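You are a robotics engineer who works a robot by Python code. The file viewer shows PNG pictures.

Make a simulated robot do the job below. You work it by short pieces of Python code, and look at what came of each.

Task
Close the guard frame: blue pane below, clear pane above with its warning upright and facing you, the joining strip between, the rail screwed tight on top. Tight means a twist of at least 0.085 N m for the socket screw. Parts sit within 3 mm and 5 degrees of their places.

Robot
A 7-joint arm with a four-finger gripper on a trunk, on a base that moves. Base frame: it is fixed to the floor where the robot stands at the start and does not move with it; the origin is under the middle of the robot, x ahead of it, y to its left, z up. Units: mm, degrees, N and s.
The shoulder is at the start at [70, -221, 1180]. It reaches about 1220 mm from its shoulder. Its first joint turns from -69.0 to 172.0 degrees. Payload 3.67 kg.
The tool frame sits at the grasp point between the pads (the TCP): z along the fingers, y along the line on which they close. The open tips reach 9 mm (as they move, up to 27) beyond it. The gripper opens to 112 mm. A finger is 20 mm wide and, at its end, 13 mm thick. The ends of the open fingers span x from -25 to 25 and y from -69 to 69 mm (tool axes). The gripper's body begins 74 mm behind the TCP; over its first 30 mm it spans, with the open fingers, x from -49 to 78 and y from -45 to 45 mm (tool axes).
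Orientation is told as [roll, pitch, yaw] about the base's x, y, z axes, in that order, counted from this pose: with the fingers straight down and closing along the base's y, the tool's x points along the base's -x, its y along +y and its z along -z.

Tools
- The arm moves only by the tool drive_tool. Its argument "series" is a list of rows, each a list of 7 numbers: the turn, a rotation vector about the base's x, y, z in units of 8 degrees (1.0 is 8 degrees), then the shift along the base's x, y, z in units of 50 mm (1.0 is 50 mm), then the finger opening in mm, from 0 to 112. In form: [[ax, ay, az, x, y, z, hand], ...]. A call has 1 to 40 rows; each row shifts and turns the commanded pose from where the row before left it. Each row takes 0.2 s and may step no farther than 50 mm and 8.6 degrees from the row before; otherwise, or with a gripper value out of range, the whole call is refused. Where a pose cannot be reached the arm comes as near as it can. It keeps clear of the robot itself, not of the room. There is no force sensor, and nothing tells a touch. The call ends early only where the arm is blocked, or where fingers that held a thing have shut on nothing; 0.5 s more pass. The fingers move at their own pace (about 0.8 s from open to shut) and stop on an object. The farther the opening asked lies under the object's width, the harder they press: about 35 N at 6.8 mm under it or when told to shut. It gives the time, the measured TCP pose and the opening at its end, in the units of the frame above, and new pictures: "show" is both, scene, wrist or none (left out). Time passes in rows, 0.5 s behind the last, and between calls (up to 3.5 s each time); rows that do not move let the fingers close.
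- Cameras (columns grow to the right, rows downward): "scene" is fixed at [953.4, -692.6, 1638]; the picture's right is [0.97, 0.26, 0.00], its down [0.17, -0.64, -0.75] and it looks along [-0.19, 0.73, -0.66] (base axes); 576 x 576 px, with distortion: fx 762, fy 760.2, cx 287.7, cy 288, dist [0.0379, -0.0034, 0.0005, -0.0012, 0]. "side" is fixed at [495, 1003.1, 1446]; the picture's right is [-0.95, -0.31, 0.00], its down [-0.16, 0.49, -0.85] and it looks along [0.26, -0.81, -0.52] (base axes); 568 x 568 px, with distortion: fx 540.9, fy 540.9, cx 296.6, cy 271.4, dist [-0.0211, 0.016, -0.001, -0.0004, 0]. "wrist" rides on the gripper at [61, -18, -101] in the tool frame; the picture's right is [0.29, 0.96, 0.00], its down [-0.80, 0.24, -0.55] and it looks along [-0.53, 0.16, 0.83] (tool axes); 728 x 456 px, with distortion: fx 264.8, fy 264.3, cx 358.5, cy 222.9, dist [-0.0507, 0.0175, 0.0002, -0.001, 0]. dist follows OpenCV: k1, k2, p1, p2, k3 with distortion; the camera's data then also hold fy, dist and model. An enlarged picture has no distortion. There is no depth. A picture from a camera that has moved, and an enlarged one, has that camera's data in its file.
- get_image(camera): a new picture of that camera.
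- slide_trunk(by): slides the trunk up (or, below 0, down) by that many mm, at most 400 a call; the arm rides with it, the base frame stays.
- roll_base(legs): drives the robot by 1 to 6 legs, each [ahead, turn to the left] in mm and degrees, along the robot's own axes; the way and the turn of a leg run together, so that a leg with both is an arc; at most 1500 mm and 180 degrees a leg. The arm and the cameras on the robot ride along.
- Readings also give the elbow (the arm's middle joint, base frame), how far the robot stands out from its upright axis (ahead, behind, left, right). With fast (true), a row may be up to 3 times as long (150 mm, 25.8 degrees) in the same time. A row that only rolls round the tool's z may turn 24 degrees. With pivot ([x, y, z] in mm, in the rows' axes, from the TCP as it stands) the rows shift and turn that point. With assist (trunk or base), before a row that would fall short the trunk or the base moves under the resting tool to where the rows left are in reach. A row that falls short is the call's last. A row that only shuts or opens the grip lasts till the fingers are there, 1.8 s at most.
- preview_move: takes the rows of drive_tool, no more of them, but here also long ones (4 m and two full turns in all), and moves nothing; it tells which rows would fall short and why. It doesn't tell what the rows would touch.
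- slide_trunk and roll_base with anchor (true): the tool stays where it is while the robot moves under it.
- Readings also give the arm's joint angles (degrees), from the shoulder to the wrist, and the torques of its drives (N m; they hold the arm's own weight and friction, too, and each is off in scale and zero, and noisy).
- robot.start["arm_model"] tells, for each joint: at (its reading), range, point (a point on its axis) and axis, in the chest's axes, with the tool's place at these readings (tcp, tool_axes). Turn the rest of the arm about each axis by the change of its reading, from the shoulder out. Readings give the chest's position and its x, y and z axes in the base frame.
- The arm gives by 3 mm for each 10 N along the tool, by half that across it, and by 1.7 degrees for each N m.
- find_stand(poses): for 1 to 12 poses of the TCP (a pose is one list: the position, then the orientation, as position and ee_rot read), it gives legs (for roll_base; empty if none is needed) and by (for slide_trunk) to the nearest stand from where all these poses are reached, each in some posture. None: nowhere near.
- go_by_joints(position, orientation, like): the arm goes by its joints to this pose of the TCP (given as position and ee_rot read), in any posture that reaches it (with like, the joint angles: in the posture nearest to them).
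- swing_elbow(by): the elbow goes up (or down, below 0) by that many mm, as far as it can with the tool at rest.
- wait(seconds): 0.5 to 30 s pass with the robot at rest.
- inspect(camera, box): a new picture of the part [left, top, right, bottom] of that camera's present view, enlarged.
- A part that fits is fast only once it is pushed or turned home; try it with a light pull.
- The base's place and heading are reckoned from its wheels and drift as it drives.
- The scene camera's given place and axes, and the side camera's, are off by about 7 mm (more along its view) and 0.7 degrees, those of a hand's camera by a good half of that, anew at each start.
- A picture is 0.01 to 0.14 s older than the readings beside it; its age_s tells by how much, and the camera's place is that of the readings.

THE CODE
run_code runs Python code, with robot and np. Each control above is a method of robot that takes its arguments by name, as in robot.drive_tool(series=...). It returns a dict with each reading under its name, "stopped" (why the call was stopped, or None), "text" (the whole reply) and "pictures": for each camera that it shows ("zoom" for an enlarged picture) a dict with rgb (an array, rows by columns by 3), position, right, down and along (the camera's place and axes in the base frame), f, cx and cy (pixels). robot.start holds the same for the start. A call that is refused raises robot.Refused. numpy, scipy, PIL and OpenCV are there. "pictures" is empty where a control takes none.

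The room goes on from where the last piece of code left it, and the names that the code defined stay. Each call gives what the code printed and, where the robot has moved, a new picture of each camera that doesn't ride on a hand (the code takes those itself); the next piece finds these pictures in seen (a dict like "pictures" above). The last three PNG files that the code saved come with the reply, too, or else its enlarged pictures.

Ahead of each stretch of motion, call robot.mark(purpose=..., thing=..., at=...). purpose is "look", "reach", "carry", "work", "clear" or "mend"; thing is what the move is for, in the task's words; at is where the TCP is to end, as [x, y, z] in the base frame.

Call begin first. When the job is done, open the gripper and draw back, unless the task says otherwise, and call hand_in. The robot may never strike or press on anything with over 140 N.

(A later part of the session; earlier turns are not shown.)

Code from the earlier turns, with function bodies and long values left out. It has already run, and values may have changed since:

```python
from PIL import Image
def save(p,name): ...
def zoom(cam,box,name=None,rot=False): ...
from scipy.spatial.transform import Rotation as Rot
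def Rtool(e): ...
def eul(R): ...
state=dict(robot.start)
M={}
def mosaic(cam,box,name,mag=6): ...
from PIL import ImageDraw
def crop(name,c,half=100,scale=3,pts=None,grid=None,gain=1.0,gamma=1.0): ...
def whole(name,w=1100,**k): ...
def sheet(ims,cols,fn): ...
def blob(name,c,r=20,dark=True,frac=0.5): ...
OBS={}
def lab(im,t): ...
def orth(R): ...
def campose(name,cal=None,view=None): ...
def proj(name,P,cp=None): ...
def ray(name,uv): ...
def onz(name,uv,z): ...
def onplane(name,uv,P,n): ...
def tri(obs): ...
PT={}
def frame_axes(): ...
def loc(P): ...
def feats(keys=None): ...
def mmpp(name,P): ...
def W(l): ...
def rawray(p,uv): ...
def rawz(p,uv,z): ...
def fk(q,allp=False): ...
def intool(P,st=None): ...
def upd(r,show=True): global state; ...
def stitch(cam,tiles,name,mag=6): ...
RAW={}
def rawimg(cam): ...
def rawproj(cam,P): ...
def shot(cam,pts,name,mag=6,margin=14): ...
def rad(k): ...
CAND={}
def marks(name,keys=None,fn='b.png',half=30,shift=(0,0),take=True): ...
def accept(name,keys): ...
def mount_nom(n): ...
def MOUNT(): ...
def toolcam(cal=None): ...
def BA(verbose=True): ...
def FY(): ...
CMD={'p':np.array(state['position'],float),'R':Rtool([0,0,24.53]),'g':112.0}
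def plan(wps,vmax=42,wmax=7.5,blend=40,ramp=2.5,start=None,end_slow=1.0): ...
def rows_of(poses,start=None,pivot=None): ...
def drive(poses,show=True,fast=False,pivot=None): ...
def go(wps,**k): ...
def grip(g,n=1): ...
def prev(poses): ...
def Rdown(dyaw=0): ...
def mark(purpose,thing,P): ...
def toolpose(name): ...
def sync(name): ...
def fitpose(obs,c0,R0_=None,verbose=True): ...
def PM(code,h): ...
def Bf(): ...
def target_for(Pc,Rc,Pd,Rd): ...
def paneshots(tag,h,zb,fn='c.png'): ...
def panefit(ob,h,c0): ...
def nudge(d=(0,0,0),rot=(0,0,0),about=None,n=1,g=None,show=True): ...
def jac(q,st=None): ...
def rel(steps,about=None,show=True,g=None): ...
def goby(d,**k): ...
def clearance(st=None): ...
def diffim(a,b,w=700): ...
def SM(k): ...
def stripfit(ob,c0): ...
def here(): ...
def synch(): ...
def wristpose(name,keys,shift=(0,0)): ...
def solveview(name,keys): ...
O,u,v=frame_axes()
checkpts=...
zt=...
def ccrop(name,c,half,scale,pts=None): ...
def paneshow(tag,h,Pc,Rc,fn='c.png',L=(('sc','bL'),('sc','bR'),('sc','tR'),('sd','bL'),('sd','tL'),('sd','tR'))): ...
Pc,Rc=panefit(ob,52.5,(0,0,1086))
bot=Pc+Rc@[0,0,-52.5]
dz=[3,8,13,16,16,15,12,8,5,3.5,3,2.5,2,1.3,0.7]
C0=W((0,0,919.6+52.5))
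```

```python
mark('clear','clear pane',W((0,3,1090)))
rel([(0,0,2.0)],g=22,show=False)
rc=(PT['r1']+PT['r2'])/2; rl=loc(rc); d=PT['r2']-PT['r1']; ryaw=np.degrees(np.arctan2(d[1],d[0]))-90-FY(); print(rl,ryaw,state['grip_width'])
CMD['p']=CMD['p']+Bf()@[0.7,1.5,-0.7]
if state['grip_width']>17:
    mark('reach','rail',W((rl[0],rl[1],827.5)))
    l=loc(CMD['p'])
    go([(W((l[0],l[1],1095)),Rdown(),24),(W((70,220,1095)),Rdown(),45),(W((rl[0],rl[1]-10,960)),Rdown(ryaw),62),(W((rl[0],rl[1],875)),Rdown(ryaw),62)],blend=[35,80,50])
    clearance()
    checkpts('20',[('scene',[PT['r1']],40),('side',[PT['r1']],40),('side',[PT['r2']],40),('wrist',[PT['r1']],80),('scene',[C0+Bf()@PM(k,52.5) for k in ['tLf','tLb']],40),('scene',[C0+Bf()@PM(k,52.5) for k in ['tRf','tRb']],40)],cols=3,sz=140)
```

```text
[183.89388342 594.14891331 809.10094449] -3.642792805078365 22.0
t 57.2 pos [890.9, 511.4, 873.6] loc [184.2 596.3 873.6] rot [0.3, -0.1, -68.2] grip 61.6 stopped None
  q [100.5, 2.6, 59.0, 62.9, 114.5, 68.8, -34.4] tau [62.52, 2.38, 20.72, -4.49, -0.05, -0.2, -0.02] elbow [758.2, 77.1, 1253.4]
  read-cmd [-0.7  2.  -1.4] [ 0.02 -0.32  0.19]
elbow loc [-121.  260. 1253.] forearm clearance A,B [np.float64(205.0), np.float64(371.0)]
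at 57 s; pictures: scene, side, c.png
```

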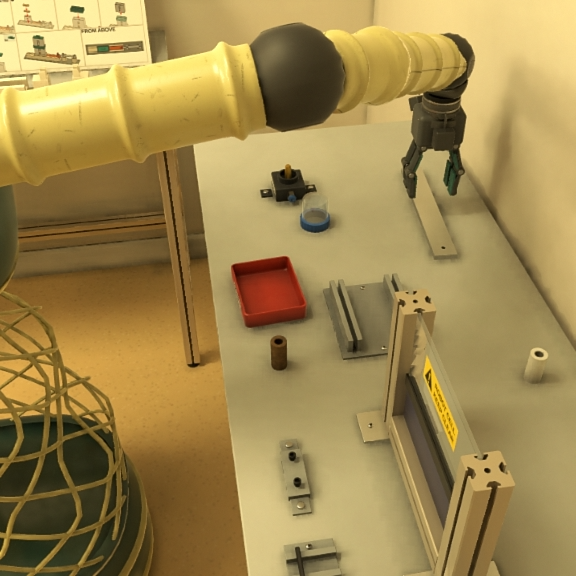

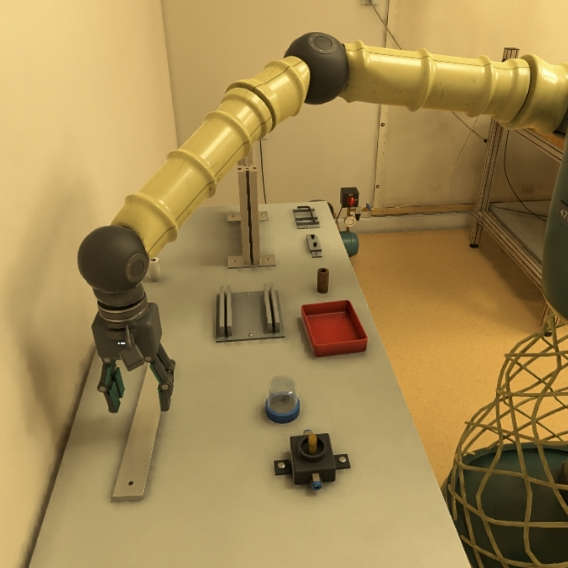

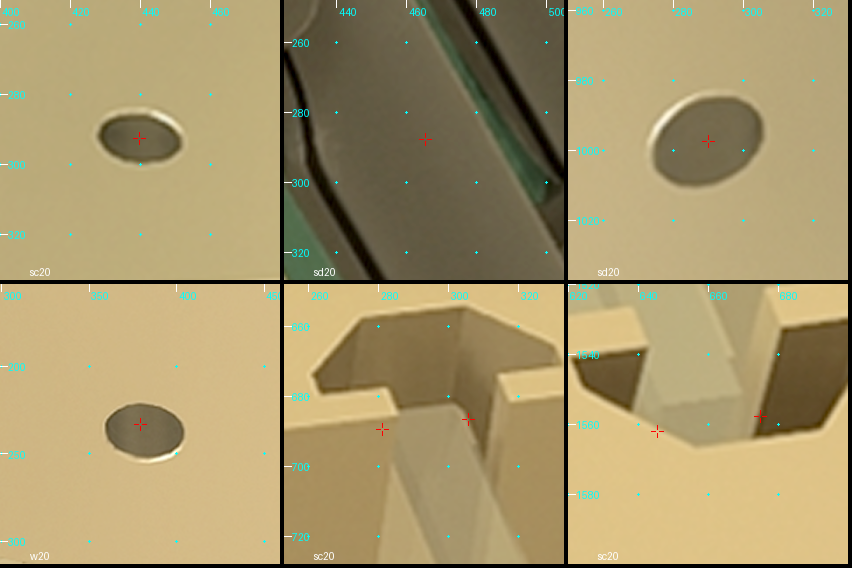

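```python
def halfsync(f=0.6):
    tp,tR=here(); e=tp-CMD['p']; w=Rot.from_matrix(tR@CMD['R'].T).as_rotvec(); print('err',(e@Bf()).round(2),np.degrees(w@Bf()).round(2))
    CMD['p']=CMD['p']+f*e; CMD['R']=Rot.from_rotvec(f*w).as_matrix()@CMD['R']
halfsync()
go([(W((rl[0],rl[1],850)),Rdown(ryaw),56),(W((rl[0],rl[1],827.6)),Rdown(ryaw),52)],vmax=18,ramp=1.5,end_slow=1.5)
tp,tR=here(); print(loc(tp))
if 825.8<tp[2]<829.3 and abs(loc(tp)[0]-rl[0])<3:
    r=grip(0); tp,tR=here(); r_in=(rc-tp)@tR; print(loc(tp),r_in)
    if 36<r['grip_width']<43:
        zh=zt+10+r_in[2]; l=loc(CMD['p'])
        mark('carry','rail',W((0,-r_in[0],zh)))
        go([(W((l[0],l[1],880)),None,0),(W((110,420,zh+40)),Rdown(),0),(W((0,-r_in[0],zh+36)),Rdown(),0),(W((0,-r_in[0],zh+5)),Rdown(),0)],blend=[30,70,26],ramp=3,end_slow=1.6,vmax=38)
        tp,tR=here(); print(loc(tp))
        hs=[tp+tR@(np.array([r_in[0],0,r_in[2]])+[s*120,0,0]) for s in (1,-1)]
        checkpts('21',[('scene',[hs[0]],170),('scene',[hs[1]],220),('side',[hs[0]],80),('side',[hs[1]],80)],cols=2,sz=330)
```

```text
err [ 0.46  1.47 -0.95] [-0.09 -0.15  0.09]
t 58.8 pos [892.3, 509.6, 828.1] loc [184.7 594.1 828.1] rot [0.2, -0.1, -68.8] grip 53.9 stopped None
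  q [97.7, 1.8, 57.3, 61.5, 113.7, 66.1, -34.2] tau [62.67, 1.68, 19.99, -4.11, -0.08, -0.19, -0.02] elbow [757.3, 84.9, 1229.0]
  read-cmd [0.7 0.2 0.5] [-0.02 -0.22 -0.41]
[181.99924486 594.54050627 827.76239038]
t 59.7 pos [892.3, 509.3, 828.0] loc [184.5 593.8 828. ] rot [0.3, 0.0, -68.8] grip 40.0 stopped None
  q [97.7, 1.9, 57.3, 61.6, 113.7, 66.1, -34.2] tau [63.3, 2.48, 20.92, -4.77, 0.01, -0.06, -0.08] elbow [757.3, 84.9, 1229.0]
  read-cmd [ 0.7 -0.1  0.4] [ 0.11 -0.28 -0.41]
[181.85798306 594.35489605 827.64685633] [-0.0636889   2.00680929 18.55011659]
t 66.1 pos [978.8, -105.5, 1064.6] loc [   0.5    0.8 1064.6] rot [-0.2, 0.2, -65.3] grip 40.0 stopped None
  q [130.4, 63.9, 49.3, 100.4, 106.0, 84.0, -60.7] tau [40.14, -21.13, 28.46, -2.32, -0.04, -0.14, -0.07] elbow [673.2, -470.6, 1326.0]
  read-cmd [0.1 0.9 1.8] [ 0.1   0.27 -0.55]
[   1.51718425    0.52014144 1062.92910728]
at 66 s; pictures: scene, side, c.png
```

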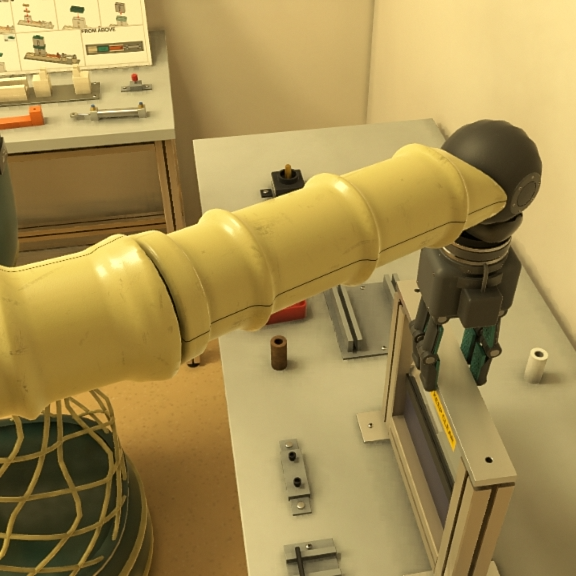

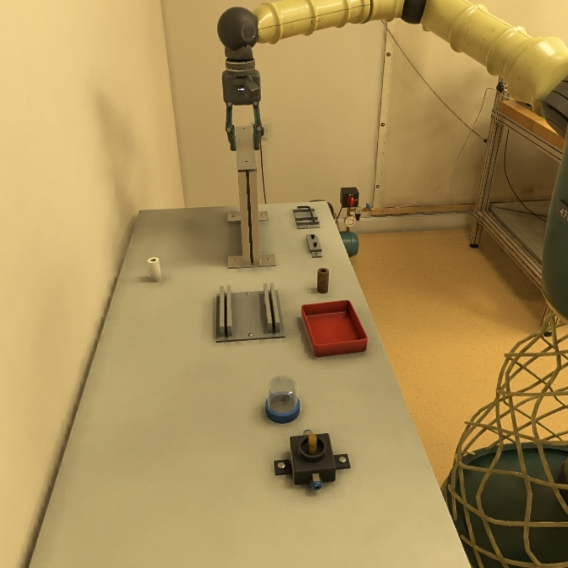

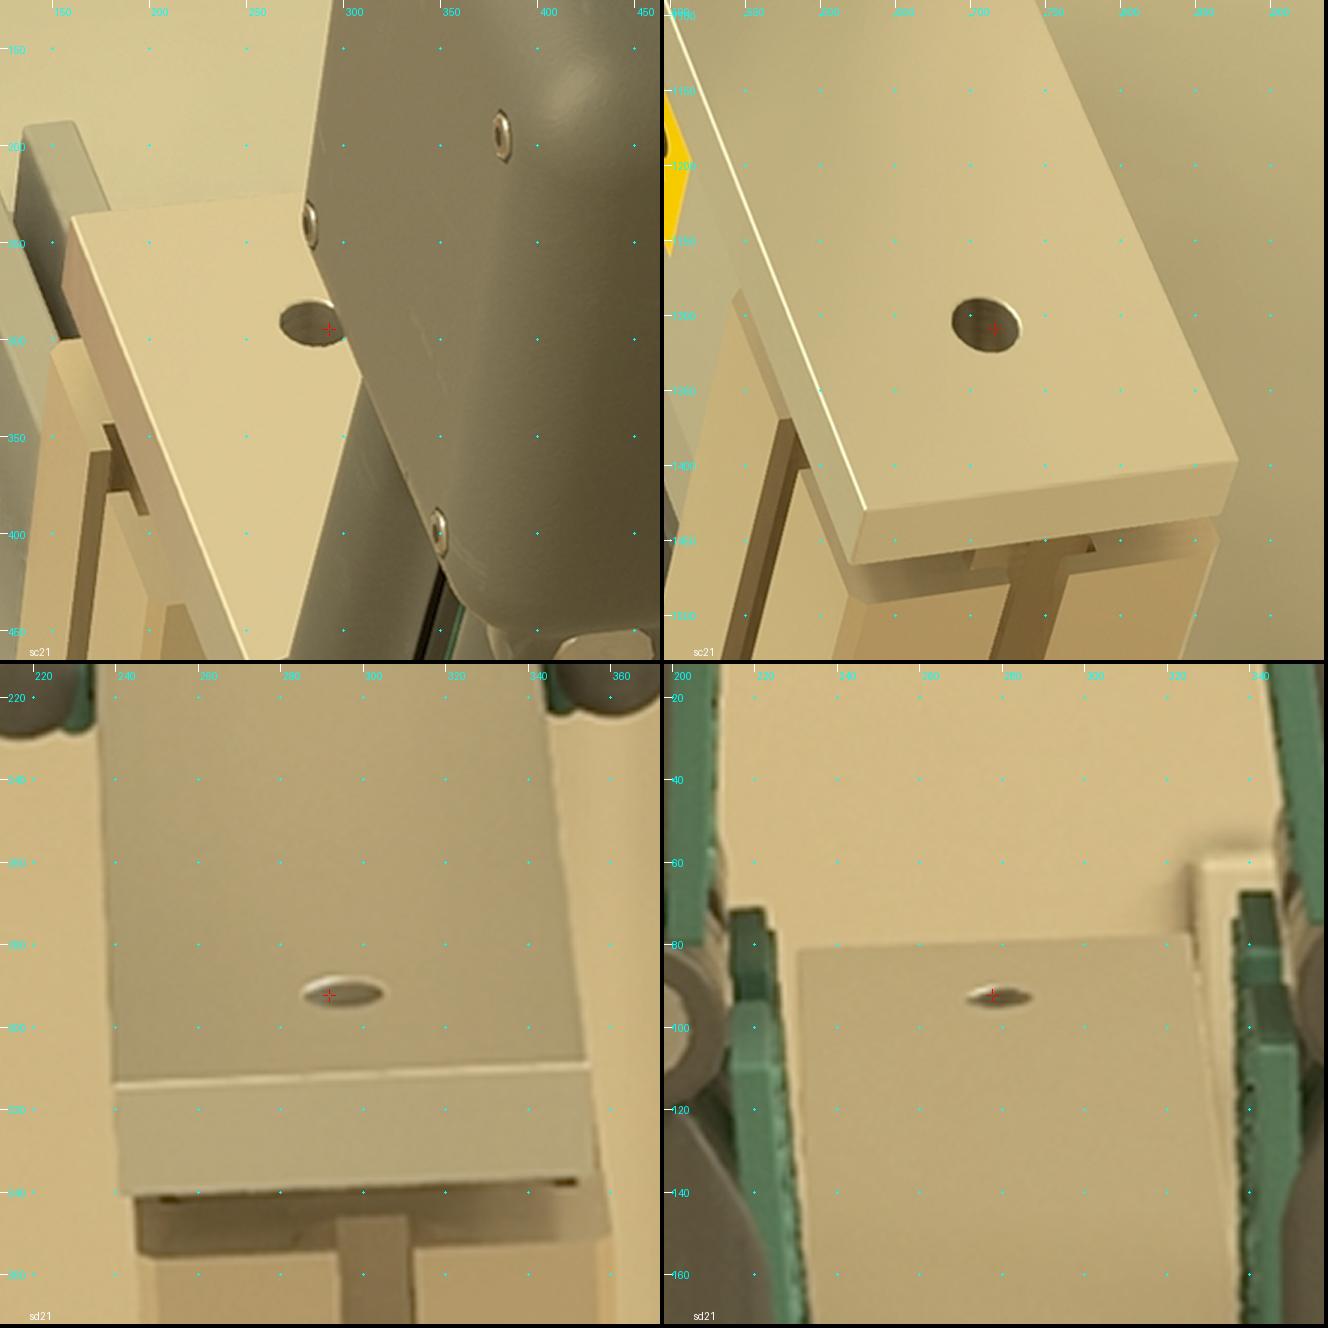

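```python
def railmeas(tag,gL,gR,take=True,show=True):
    sc,sd='sc'+tag,'sd'+tag
    if take: shot('scene',[gL,gR],sc); shot('side',[gL,gR],sd)
    def b2(n,c,r):
        q=blob(n,c,r+6,frac=.6); return blob(n,q,r,frac=.6)
    a=b2(sc,proj(sc,gR),32); b=b2(sd,proj(sd,gR),12); c=b2(sd,proj(sd,gL),14)
    PR,e=tri({sc:a,sd:b}); p,d=ray(sd,c); w=p-PR; t=-(w@d)-np.sqrt((w@d)**2-w@w+240.0**2); PL=p+t*d
    print('L',(loc(PL)-[0,119.97,zt+10]).round(2),'R',(loc(PR)-[0,-119.97,zt+10]).round(2),e)
    if show: sheet([crop(sc,proj(sc,PL),40,3.5,[proj(sc,PL)]),crop(sc,a,40,3.5,[a]),crop(sd,c,20,7,[c]),crop(sd,b,20,7,[b])],4,'c.png')
    return PL,PR
PL,PR=railmeas('21',hs[0]-u,hs[1]-u*.7,take=False)
ob=[('sc21',(-19.95,139.9,0),(159.5,236)),('sc21',(-19.95,-139.9,0),(630,1431)),('sc21',(19.95,-139.9,0),(879,1396.5)),('sc21',(-19.95,-139.9,-10),(621,1467)),('sc21',(0,120,0),(284.5,291.3)),('sd21',(19.95,139.9,0),(239,313.5)),('sd21',(-19.95,139.9,0),(355.3,308.5)),('sd21',(19.95,-139.9,0),(230,81)),('sd21',(-19.95,-139.9,0),(326,77.3))]
fitpose([(n,p,np.array(uv)) for n,p,uv in ob],(0,0,1044));
```

```text
L [1.25 1.38 5.78] R [-0.53  1.33  4.59] [0.03, 0.03]
centre [   0.45    1.3  1044.62] rot(u,v,z) [ 0.29  0.23 -0.39] res [0.9 0.3 1.6 1.8 0.5 0.6 0.7 0.5 0.2]
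at 66 s; pictures: c.png
```

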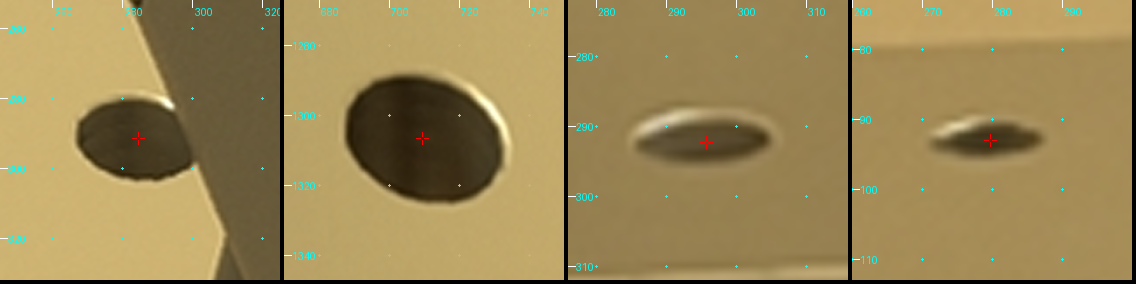

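```python
mid=(PL+PR)/2
rel([(-0.2,-0.55,-1.8,-0.14,-0.1,0.17),(-0.12,-0.4,-1.8,-0.1,-0.08,0.12),(0,0,-0.7)],about=mid)
gL,gR=W((0,120,zt+11)),W((0,-120,zt+11))
PL,PR=railmeas('22',gL,gR)
```

```text
t 67.1 pos [979.3, -105.6, 1059.2] loc [   0.9    0.5 1059.2] rot [0.4, 0.3, -64.8] grip 40.0 stopped None
  q [130.4, 64.3, 49.2, 100.8, 105.4, 83.4, -61.0] tau [39.74, -20.93, 28.36, -2.24, 0.0, -0.15, -0.06] elbow [667.4, -472.6, 1323.9]
  read-cmd [0.6 1.8 0.7] [ 0.58  0.03 -0.34]
L [-1.12  0.23  1.61] R [-0.64  0.17  0.42] [0.09, 0.09]
at 67 s; pictures: scene, side, c.png
```

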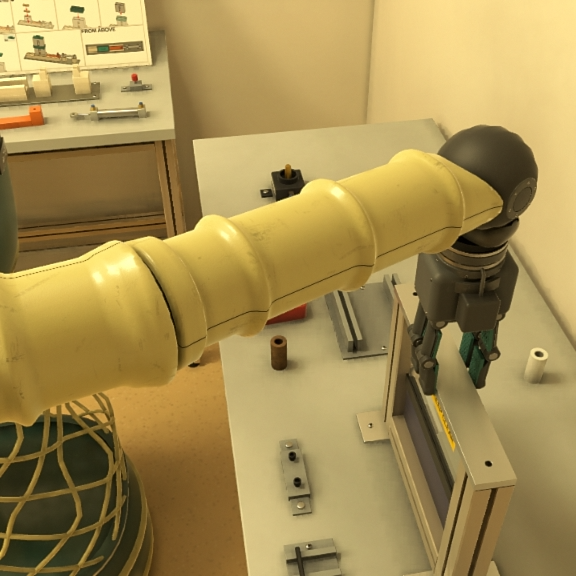

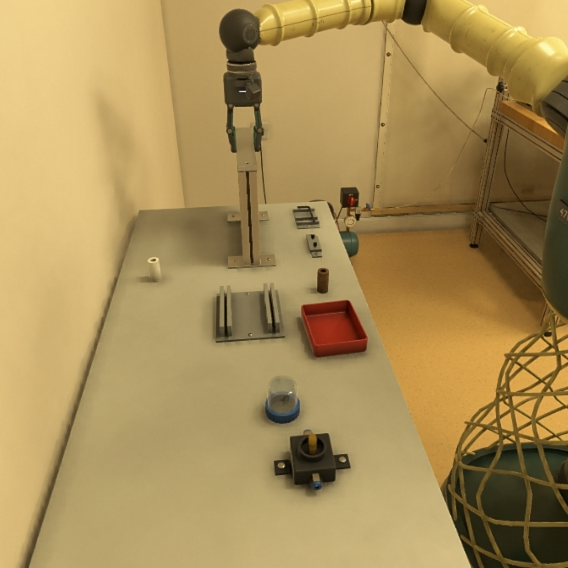

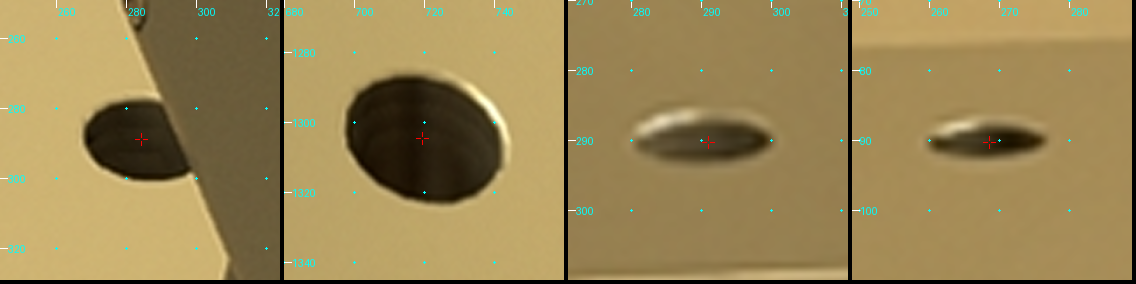

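```python
rel([(0.35,-0.12,-0.5,-0.08,0,-0.03),(0,0,-0.9,-0.08,0,0)],about=(PL+PR)/2)
gL,gR=W((0,120,zt+10)),W((0,-120,zt+10))
PL,PR=railmeas('23',gL,gR)
```

```text
t 67.9 pos [979.3, -105.5, 1059.0] loc [   1.     0.6 1059. ] rot [0.2, 0.1, -64.7] grip 40.0 stopped None
  q [130.3, 64.2, 49.1, 100.9, 105.3, 83.5, -60.9] tau [38.96, -21.17, 28.04, -2.63, -0.44, -0.17, 0.09] elbow [668.4, -472.3, 1324.4]
  read-cmd [0.3 1.8 1.9] [ 0.46  0.2  -0.21]
L [-0.84  0.6  -0.26] R [-0.37  0.54 -0.07] [0.11, 0.11]
at 68 s; pictures: scene, side, c.png
```

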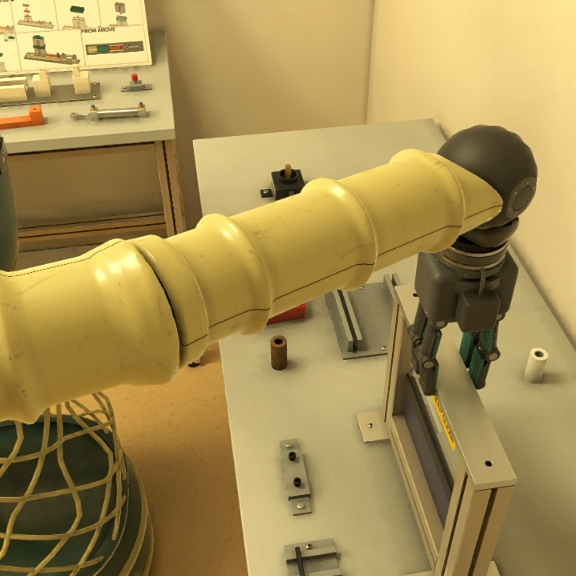

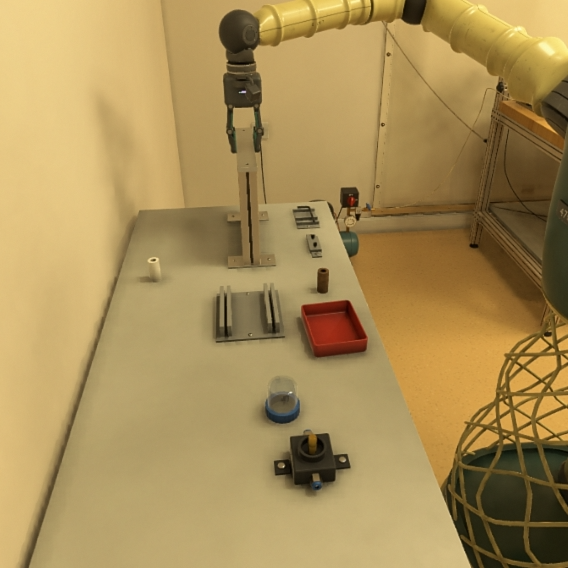

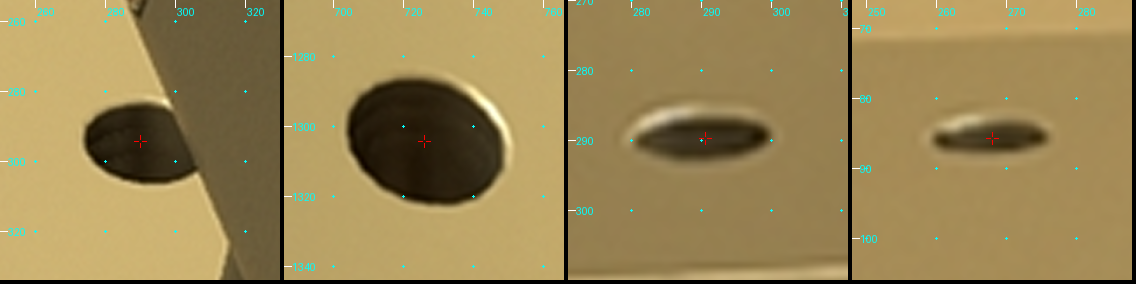

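```python
rel([(0.25,-0.25,0.1,0,0,-0.06),(0.2,-0.2,0.1,0,0,-0.05)],about=(PL+PR)/2)
PL,PR=railmeas('24',gL,gR)
```

```text
t 68.6 pos [978.9, -107.5, 1059.2] loc [  -0.2   -1.  1059.2] rot [0.2, 0.0, -64.7] grip 40.0 stopped None
  q [130.3, 64.2, 49.1, 100.8, 105.3, 83.5, -61.0] tau [38.33, -21.39, 26.44, -2.57, -0.29, -0.02, -0.1] elbow [668.4, -472.3, 1324.4]
  read-cmd [-0.7 -0.   1.9] [ 0.37  0.15 -0.1 ]
L [-0.48 -0.04 -0.26] R [-0.21 -0.1  -0.33] [0.02, 0.02]
at 69 s; pictures: scene, side, c.png
```

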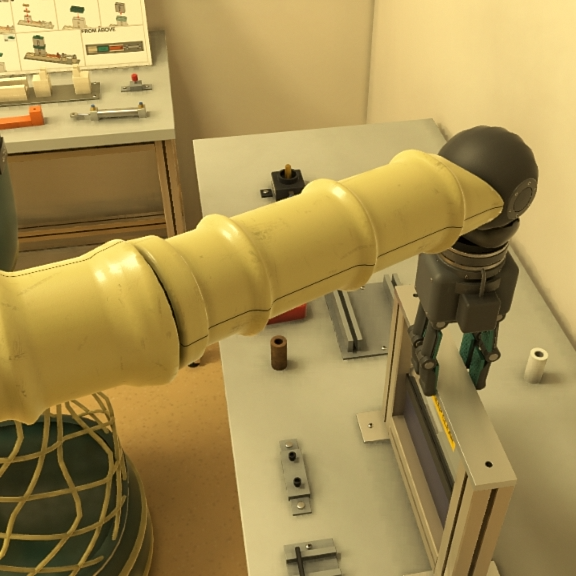

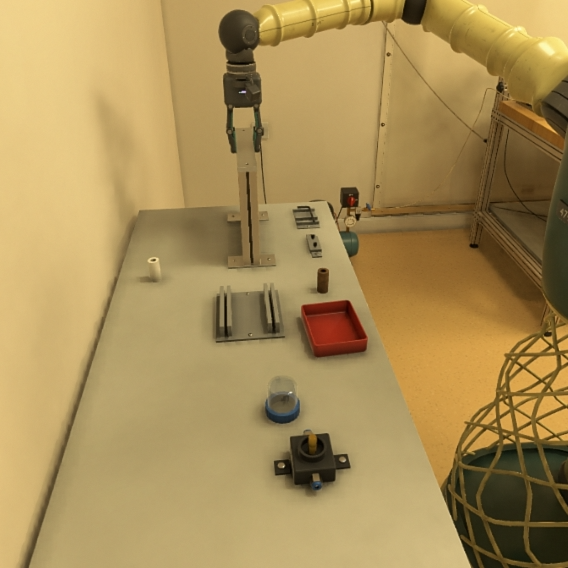

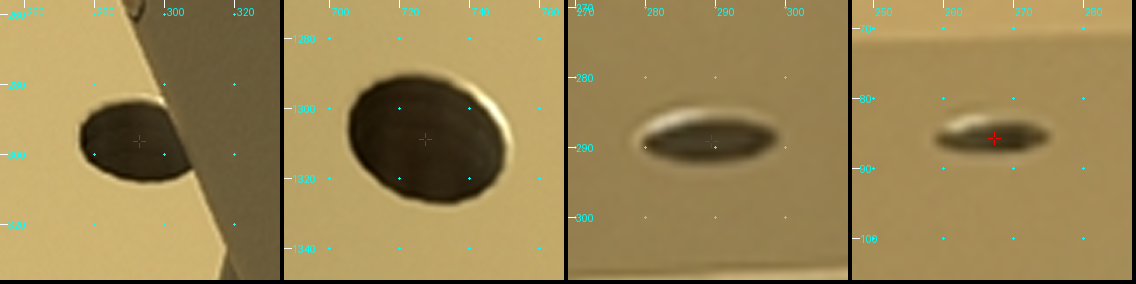

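```python
mark('clear','rail',W((0,0,1095)))
grip(58)
PL,PR=railmeas('25',gL,gR,show=False)
feats(['sA','sB','key'])
ok=max(np.linalg.norm((loc(PL)-[0,120,0])[:2]),np.linalg.norm((loc(PR)-[0,-120,0])[:2]))<0.8
if ok:
    XO=15.0
    sb=loc(PT['xsB_top']); print(sb)
    mark('reach','socket screw',W((sb[0],sb[1]-XO,sb[2]+22)))
    l=loc(CMD['p'])
    go([(W((l[0],l[1],1100)),Rdown(),58),(W((-60,l[1]+8,1100)),Rdown(),50),(W((sb[0],sb[1]-XO,1040)),Rdown(),30),(W((sb[0],sb[1]-XO,sb[2]+27+12)),Rdown(),24)],blend=[18,30,50],end_slow=1.4)
    clearance()
    PL,PR=railmeas('26',gL,gR,show=False)
    checkpts('26',[('scene',[PT['xsB_top']],50),('side',[PT['xsB_top']],40),('wrist',[PT['xsB_top']],120),('wrist',[PT['xsA_top']],120)],cols=4,gamma=.55)
    Image.fromarray(RAW['wrist']['rgb']).save('a.png')
```

```text
t 69.1 pos [980.5, -107.4, 1057.4] loc [   1.2   -1.6 1057.4] rot [0.1, 0.1, -64.7] grip 57.7 stopped None
  q [130.2, 64.2, 49.0, 100.7, 105.3, 83.4, -61.1] tau [37.17, -20.16, 26.56, -1.87, -0.13, -0.18, 0.0] elbow [668.4, -472.3, 1324.4]
  read-cmd [0.9 0.1 0.1] [ 0.42  0.29 -0.1 ]
L [-0.51 -0.15 -0.26] R [-0.29 -0.21 -0.31] [0.04, 0.04]
sA_top [ 804.5 -100.2  819. ] [0.0, 0.0] [-154.8   80.   819. ]
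sB_top [ 821.5 -136.3  819.1] [0.01, 0.01] [-154.8   40.1  819.1]
sA_base [ 804.6 -100.6  809. ] [0.03, 0.03] [-154.9   79.6  809. ]
sB_base [ 821.7 -137.   809.1] [0.0, 0.0] [-155.    39.4  809.1]
key_long [ 845.4 -222.1  813.6] [0.05, 0.14, 0.15] [-169.9  -47.7  813.6]
key_short [ 914.3 -292.   813. ] [0.37, 0.37] [-137.4 -140.4  813. ]
key_mark [ 865.5 -264.6  816.5] [0.12, 0.12] [-169.8  -94.7  816.5]
[-154.84240017   39.99875373  819.11402198]
t 72.3 pos [826.2, -146.7, 857.4] loc [-155.1   28.7  857.4] rot [0.1, 0.1, -64.6] grip 23.0 stopped None
  q [125.5, 77.8, 38.2, 122.8, 86.6, 72.0, -48.4] tau [27.49, -18.23, 24.19, 2.91, -0.07, -0.08, -0.07] elbow [611.3, -551.4, 1230.1]
  read-cmd [-1.8  3.2 -0.7] [ 0.13 -0.05  0.15]
elbow loc [-522. -246. 1230.] forearm clearance A,B [np.float64(114.0), np.float64(146.0)]
L [-0.48 -0.12 -0.23] R [-0.32 -0.18 -0.31] [0.06, 0.06]
at 72 s; pictures: scene, side, c.png, a.png
```

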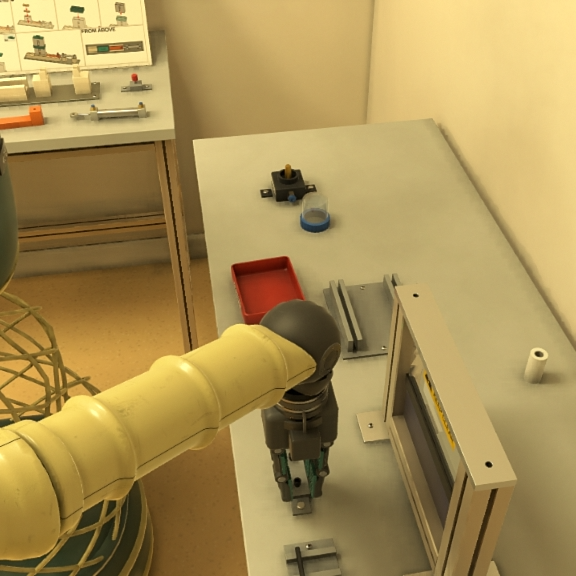

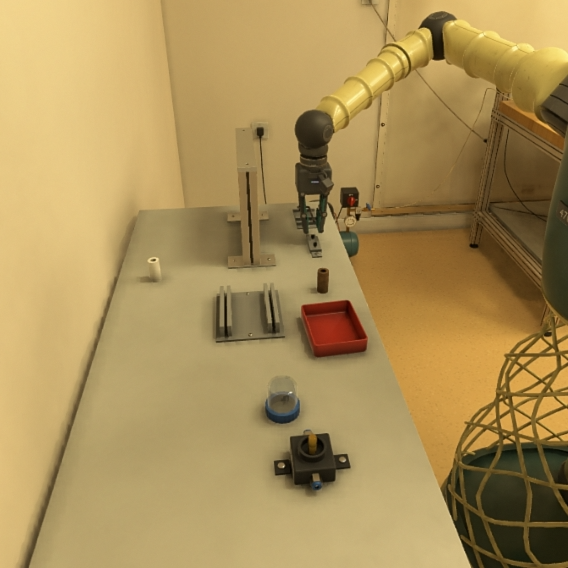

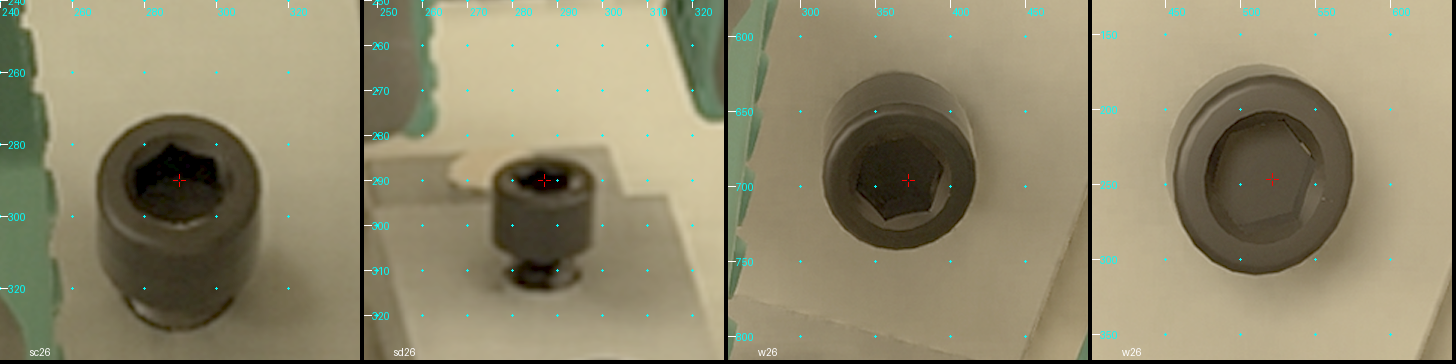

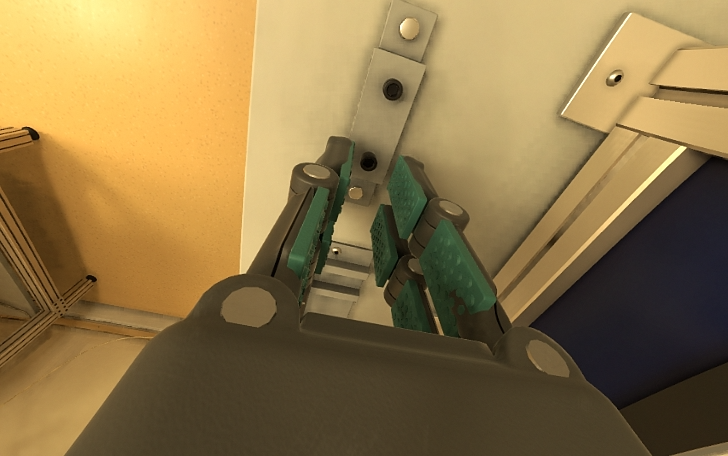

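```python
marks('w26m',keys=['k1','fA1'],fn='b.png'); M['w26m']['view']='w26'
OBS[('xsB_top','w26')]=np.array([366,696.]); OBS[('xsA_top','w26')]=np.array([515.5,243.5])
def circ(c,r,ax=(0,0,1),n=16):
    ax=np.array(ax,float); ax/=np.linalg.norm(ax); a=np.cross(ax,[1,0.3,0]); a/=np.linalg.norm(a); b=np.cross(ax,a)
    t=np.linspace(0,2*np.pi,n,endpoint=False)[:,None]; return np.array(c)+r*(np.cos(t)*a+np.sin(t)*b)
accept('w26m','k1'); BA(False); zt=PT['hA'][2]; O,u,v=frame_axes()
tp,tR=toolpose('w26'); print(loc(tp),eul(tR),(PT['xsB_top']-tp)@tR)
def dots(name,c,half,scale,P,gamma=.55):
    im=crop(name,c,half,scale,gamma=gamma); d=ImageDraw.Draw(im); hx,hy=(half,half) if np.isscalar(half) else half
    for q in proj(name,np.array(P)):
        X,Y=(q[0]-round(c[0]-hx))*scale,(q[1]-round(c[1]-hy))*scale; d.ellipse([X-1,Y-1,X+1,Y+1],fill=(255,0,0))
    return im
T=PT['xsB_top']; P=np.r_[circ(T,5),circ(T-[0,0,6],5),circ(T-[0,0,10],3.3)]
tips=np.array([tp+tR@[x,y,26.7] for x in (-25,-5,5,25) for y in (-11.5,11.5)])
P=np.r_[P,tips]
sheet([dots('sc26',proj('sc26',T)+[0,20],80,3,P),dots('sd26',proj('sd26',T),48,5,P),dots('w26',proj('w26',T),240,1,P)],3,'c.png')
```

```text
O [ 978.59 -106.64 1029.22] yaw 25.231 span 239.99 sd [0.43 0.45 0.79] ex [56.27  8.32] tipres 2.3
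scene [-0.14 -1.31 -0.39] [23.6 -7.6  8.1]
side [-0.24 -0.73 -0.43] [15.5  5.3  1.7]
wrist [-0.33 -0.29  0.19] [-2.  -0.9 -3.9]
w0 [ 0.05 -0.04  0.91] [-5.41  6.39  0.11]
w1 [ 0.01 -0.01  0.01] [-0.01  0.17 -0.03]
w11 [ 0.06 -0.04 -0.04] [-0.02  0.21 -0.25]
w2 [-0.06  0.1  -0.06] [-0.11 -0.49 -0.46]
w26 [-0.06 -0.04 -0.  ] [ 0.28  0.17 -0.02]
w4 [0.03 0.06 0.09] [-0.13 -0.1   0.7 ]
[-154.87855564   28.44807204  857.94127226] [  0.06580531  -0.00350781 -64.78635279] [11.49524686 -0.08087059 38.86509284]
at 72 s; pictures: b.png, c.png
```

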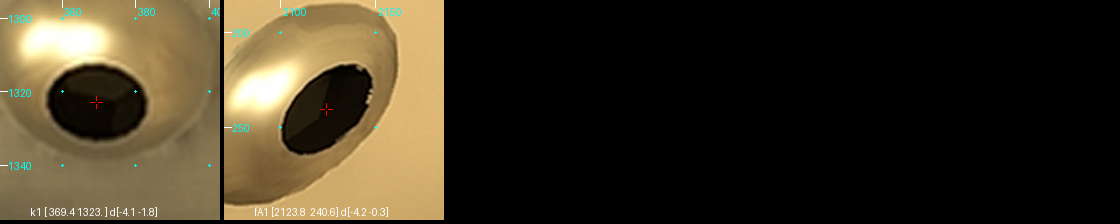

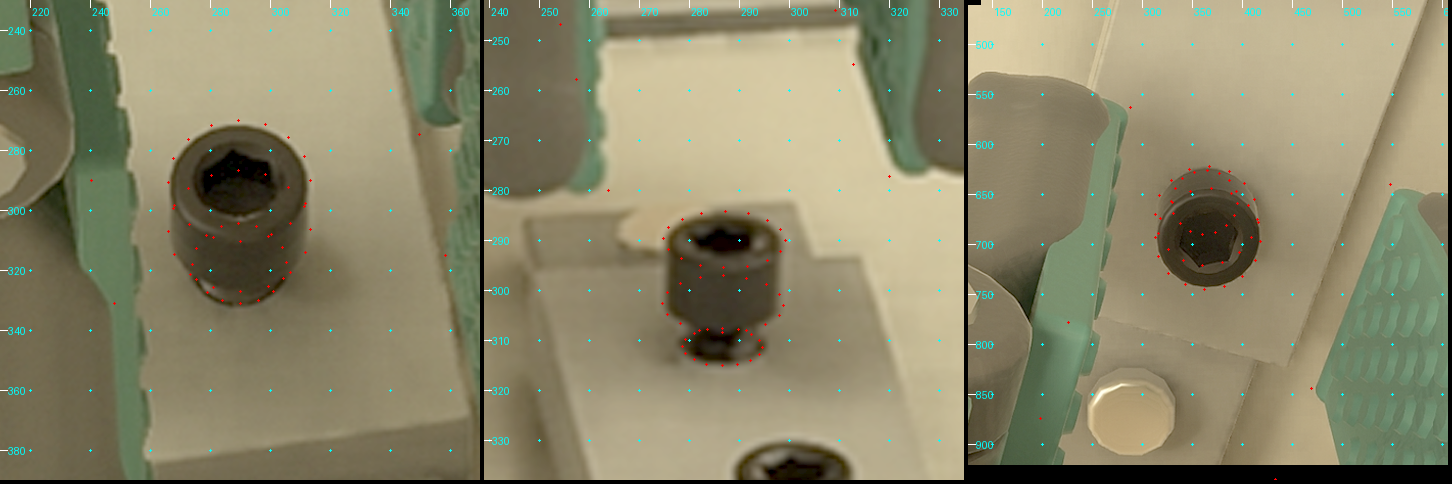

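```python
def psync(name,f=0.7):
    tp,tR=toolpose(name); e=tp-CMD['p']; w=Rot.from_matrix(tR@CMD['R'].T).as_rotvec(); print('err',(e@Bf()).round(2),np.degrees(w@Bf()).round(2))
    CMD['p']=CMD['p']+f*e; CMD['R']=Rot.from_rotvec(f*w).as_matrix()@CMD['R']
psync('w26'); sb=loc(PT['xsB_top'])
go([(W((sb[0],sb[1]-XO,sb[2]+21.8)),Rdown(),18)],vmax=7,ramp=1)
def intoolray(name,uv):
    R,p=toolcam(); m=M[name]; d=R@np.array([(uv[0]-m['cx'])/m['f'],(uv[1]-m['cy'])/m['f'],1]); return p,d/np.linalg.norm(d)
marks('w27',keys=['k1','fA1','xsA_top','xsB_top'],fn='b.png')
tp,tR=solveview('w27',['k1','fA1']); print((PT['xsB_top']-tp)@tR)
shot('scene',[T],'sc27'); shot('side',[T],'sd27')
P=np.r_[circ(T,4.85),np.array([tp+tR@[x,y,26.7] for x in (-25,-5,5,25) for y in (-9.5,9.5)])]
sheet([dots('sc27',proj('sc27',T)+[0,20],80,3,P),dots('sd27',proj('sd27',T),48,5,P),dots('w27',proj('w27',T),240,1,P)],3,'c.png')
```

```text
err [-0.19  3.39 -0.17] [-0.   -0.07 -0.04]
t 73.4 pos [829.4, -149.9, 843.3] loc [-153.4   24.5  843.3] rot [0.0, 0.1, -64.7] grip 19.1 stopped None
  q [124.2, 77.5, 37.4, 122.1, 85.8, 70.1, -48.6] tau [27.13, -18.27, 23.83, 3.0, -0.13, -0.06, 0.0] elbow [619.6, -550.2, 1230.7]
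  read-cmd [1.6 0.2 2.4] [0.09 0.04 0.07]
view corr [ 0.23 -0.01 -0.6 ] [-0.65  0.72 -0.06] res 0.8 tool [-153.96   26.1   843.08] [ 0.28 -0.13 -0.59]
[13.71460049 -1.14785328 24.06934367]
at 73 s; pictures: scene, side, b.png, c.png
```

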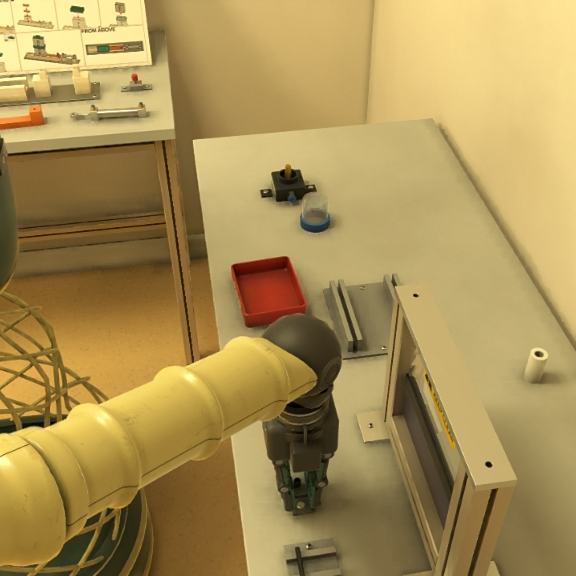

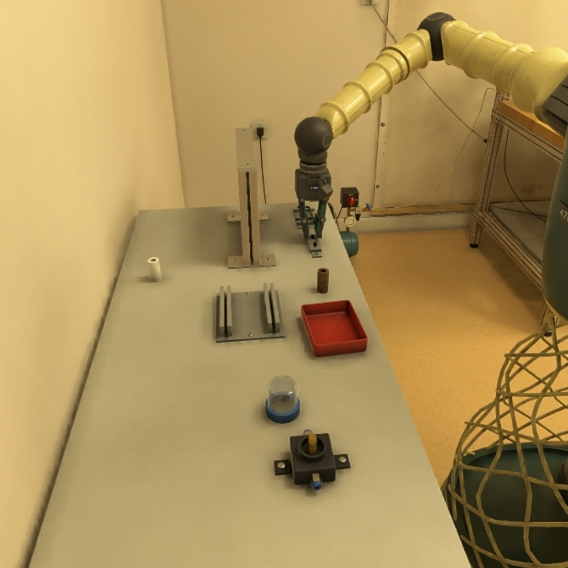

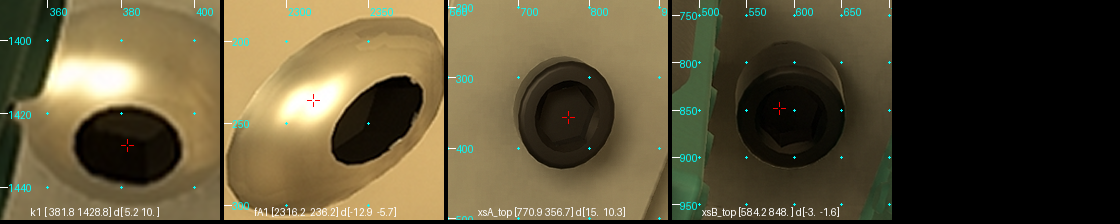

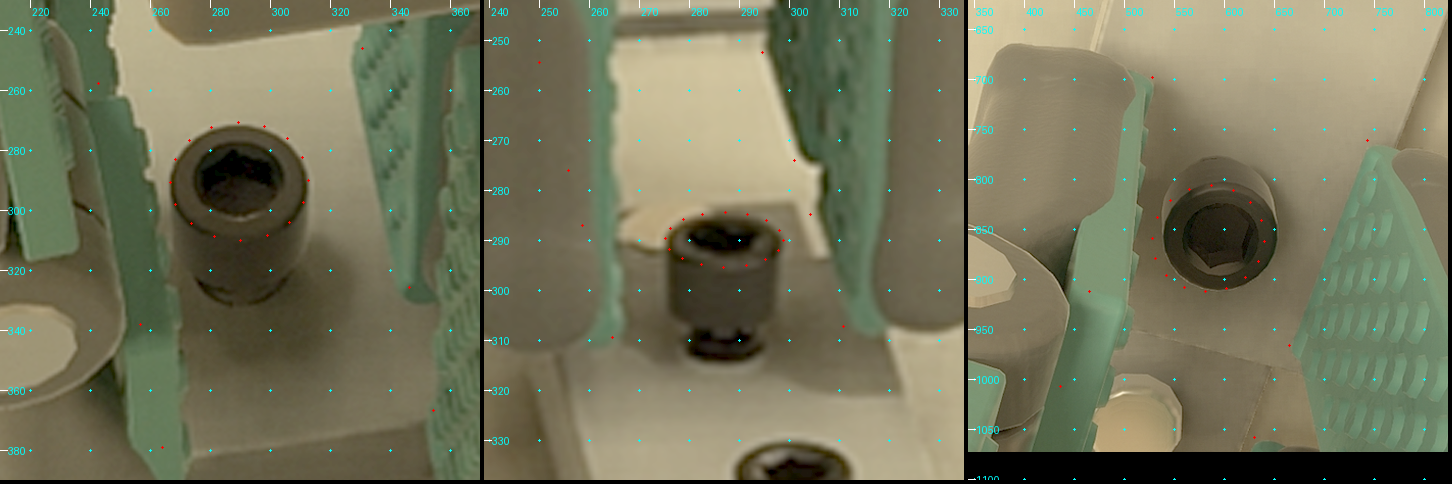

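```python
for k,uv in {'fA1':(2355.5,248),'xsA_top':(770,356.5),'xsB_top':(596,858)}.items(): CAND[(k,'w27')]=np.array(uv,float)
tp,tR=solveview('w27',['k1','fA1','xsA_top','xsB_top']); h=(PT['xsB_top']-tp)@tR; print(h)
rel([(h[1]*0.5,(h[0]-XO)*0.5,-(h[2]-21.8)*0.85)])
r=grip(0)
shot('scene',[T],'sc28'); shot('side',[T],'sd28'); shot('wrist',[T,PT['xsA_top'],PT['fA1']],'w28')
tp,tR=toolpose('w28'); print((T-tp)@tR)
P=np.r_[circ(T,4.85),np.array([tp+tR@[x,y,26.9] for x in (-25,-5,5,25) for y in (-5,5)])]
sheet([dots('sc28',proj('sc28',T)+[0,20],80,3,P),dots('sd28',proj('sd28',T),48,5,P),dots('w28',proj('w28',T),240,1,P)],3,'c.png')
```

```text
view corr [-0.04 -0.    0.01] [-0.8  -0.26 -1.42] res 4.9 tool [-154.53   25.27  841.72] [ 0.04 -0.    0.02]
[14.65484919 -0.38361344 22.6512598 ]
t 73.8 pos [829.7, -150.1, 842.5] loc [-153.2   24.2  842.5] rot [0.1, 0.1, -64.7] grip 19.1 stopped None
  q [124.2, 77.6, 37.4, 122.2, 85.7, 70.1, -48.6] tau [27.23, -18.12, 23.84, 3.13, -0.16, -0.17, -0.04] elbow [614.7, -549.3, 1226.0]
  read-cmd [2.  0.2 2.3] [ 0.13 -0.05  0.07]
t 75.0 pos [830.0, -149.9, 842.1] loc [-152.9   24.2  842.1] rot [0.1, 0.2, -64.7] grip 8.8 stopped None
  q [124.1, 77.6, 37.4, 122.1, 85.8, 70.0, -48.7] tau [26.98, -18.19, 23.13, 2.74, 0.03, -0.16, -0.06] elbow [614.7, -549.3, 1226.0]
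  read-cmd [2.3 0.4 1.9] [ 0.22 -0.01  0.07]
[16.19470961 -1.24707313 22.70649705]
at 75 s; pictures: scene, side, c.png
```

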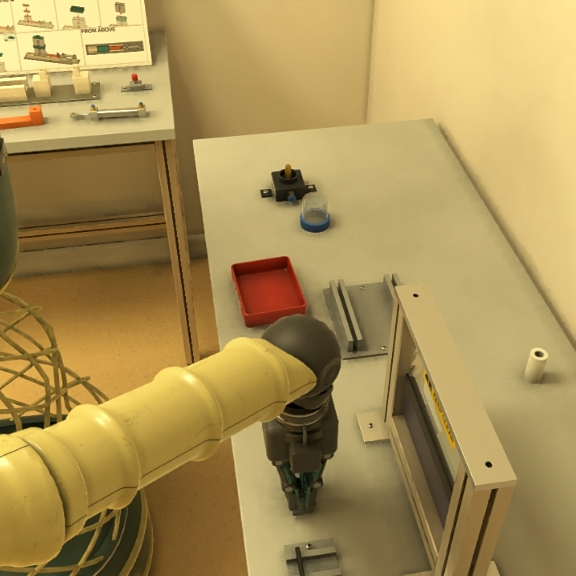

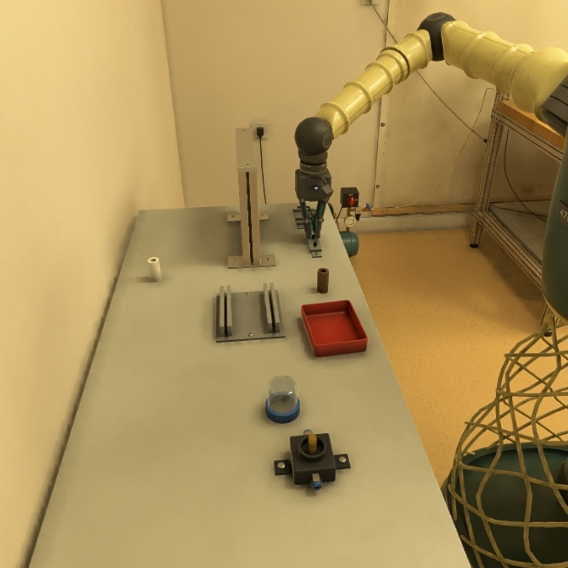

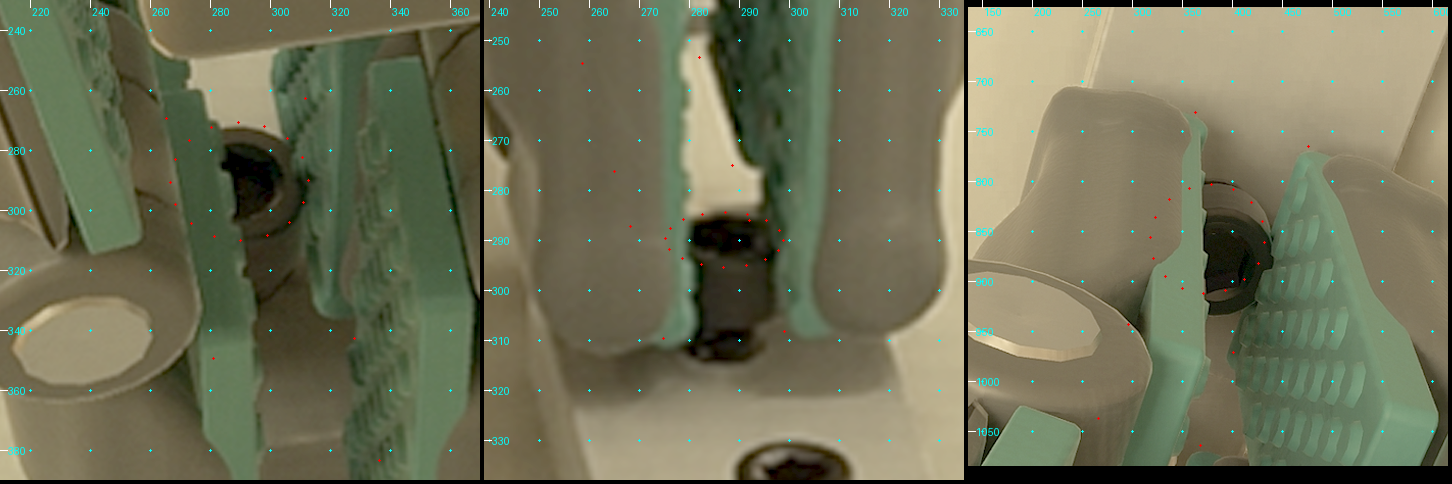

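```python
def at_pivot(P,R,pv): return np.array(P)-R@np.array(pv,float)
HL=W((-0.4,119.9,zt+9.9)); HR=W((-0.2,-120.15,zt+9.9))
Rins=Rdown(105); tipv=np.array([15,0,42.3])
mark('carry','socket screw',at_pivot(HL-[0,0,10],Rins,tipv))
CMD['p']=CMD['p']+Bf()@[0.8,-0.3,1.0]
l=loc(CMD['p'])
ps=plan([(W((l[0],l[1],875)),None,0),(W((l[0]+8,l[1]+40,1112)),Rdown(70),0),(at_pivot(HL+[0,0,30],Rins,tipv),Rins,0),(at_pivot(HL+[0,0,7],Rins,tipv),Rins,0)],blend=[12,60,20],ramp=3.5,end_slow=1.3)
prev(ps); drive(ps)
tp,tR=here(); tip=tp+tR@tipv; print(loc(tip))
shot('scene',[tip],'sc29'); shot('side',[tip],'sd29'); shot('wrist',[tip],'w29')
def screwviews(tag,head,ax,L=20.0,fn='c.png',extra=None,g=.6):
    P=np.r_[circ(head,4.85,ax,8),circ(head+ax*6,4.85,ax,8),circ(head+ax*L,2.5,ax,8)]
    if extra is not None: P=np.r_[P,extra]
    c=head+ax*(L-5)
    sheet([dots('sc'+tag,proj('sc'+tag,c),65,4,P,g),dots('sd'+tag,proj('sd'+tag,c),43,6,P,g),dots('w'+tag,proj('w'+tag,c),130,2,P,g)],3,fn)
screwviews('29',tp+tR@[15,0,22.3],tR[:,2],extra=circ(HL,3.3))
```

```text
20 every row is in reach
t 79.5 pos [940.3, 10.1, 1086.7] loc [  15.1  121.9 1086.7] rot [0.2, 0.1, 39.8] grip 8.8 stopped None
  q [127.4, 55.2, 54.9, 103.1, 109.3, 82.9, -155.1] tau [41.92, -14.69, 26.29, -3.17, 0.03, -0.05, 0.0] elbow [704.6, -409.6, 1355.7]
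  read-cmd [ 1.7 -1.2 -1.7] [ 0.09  0.21 -0.43]
[   1.4001695   118.26717053 1043.69730688]
at 80 s; pictures: scene, side, c.png
```

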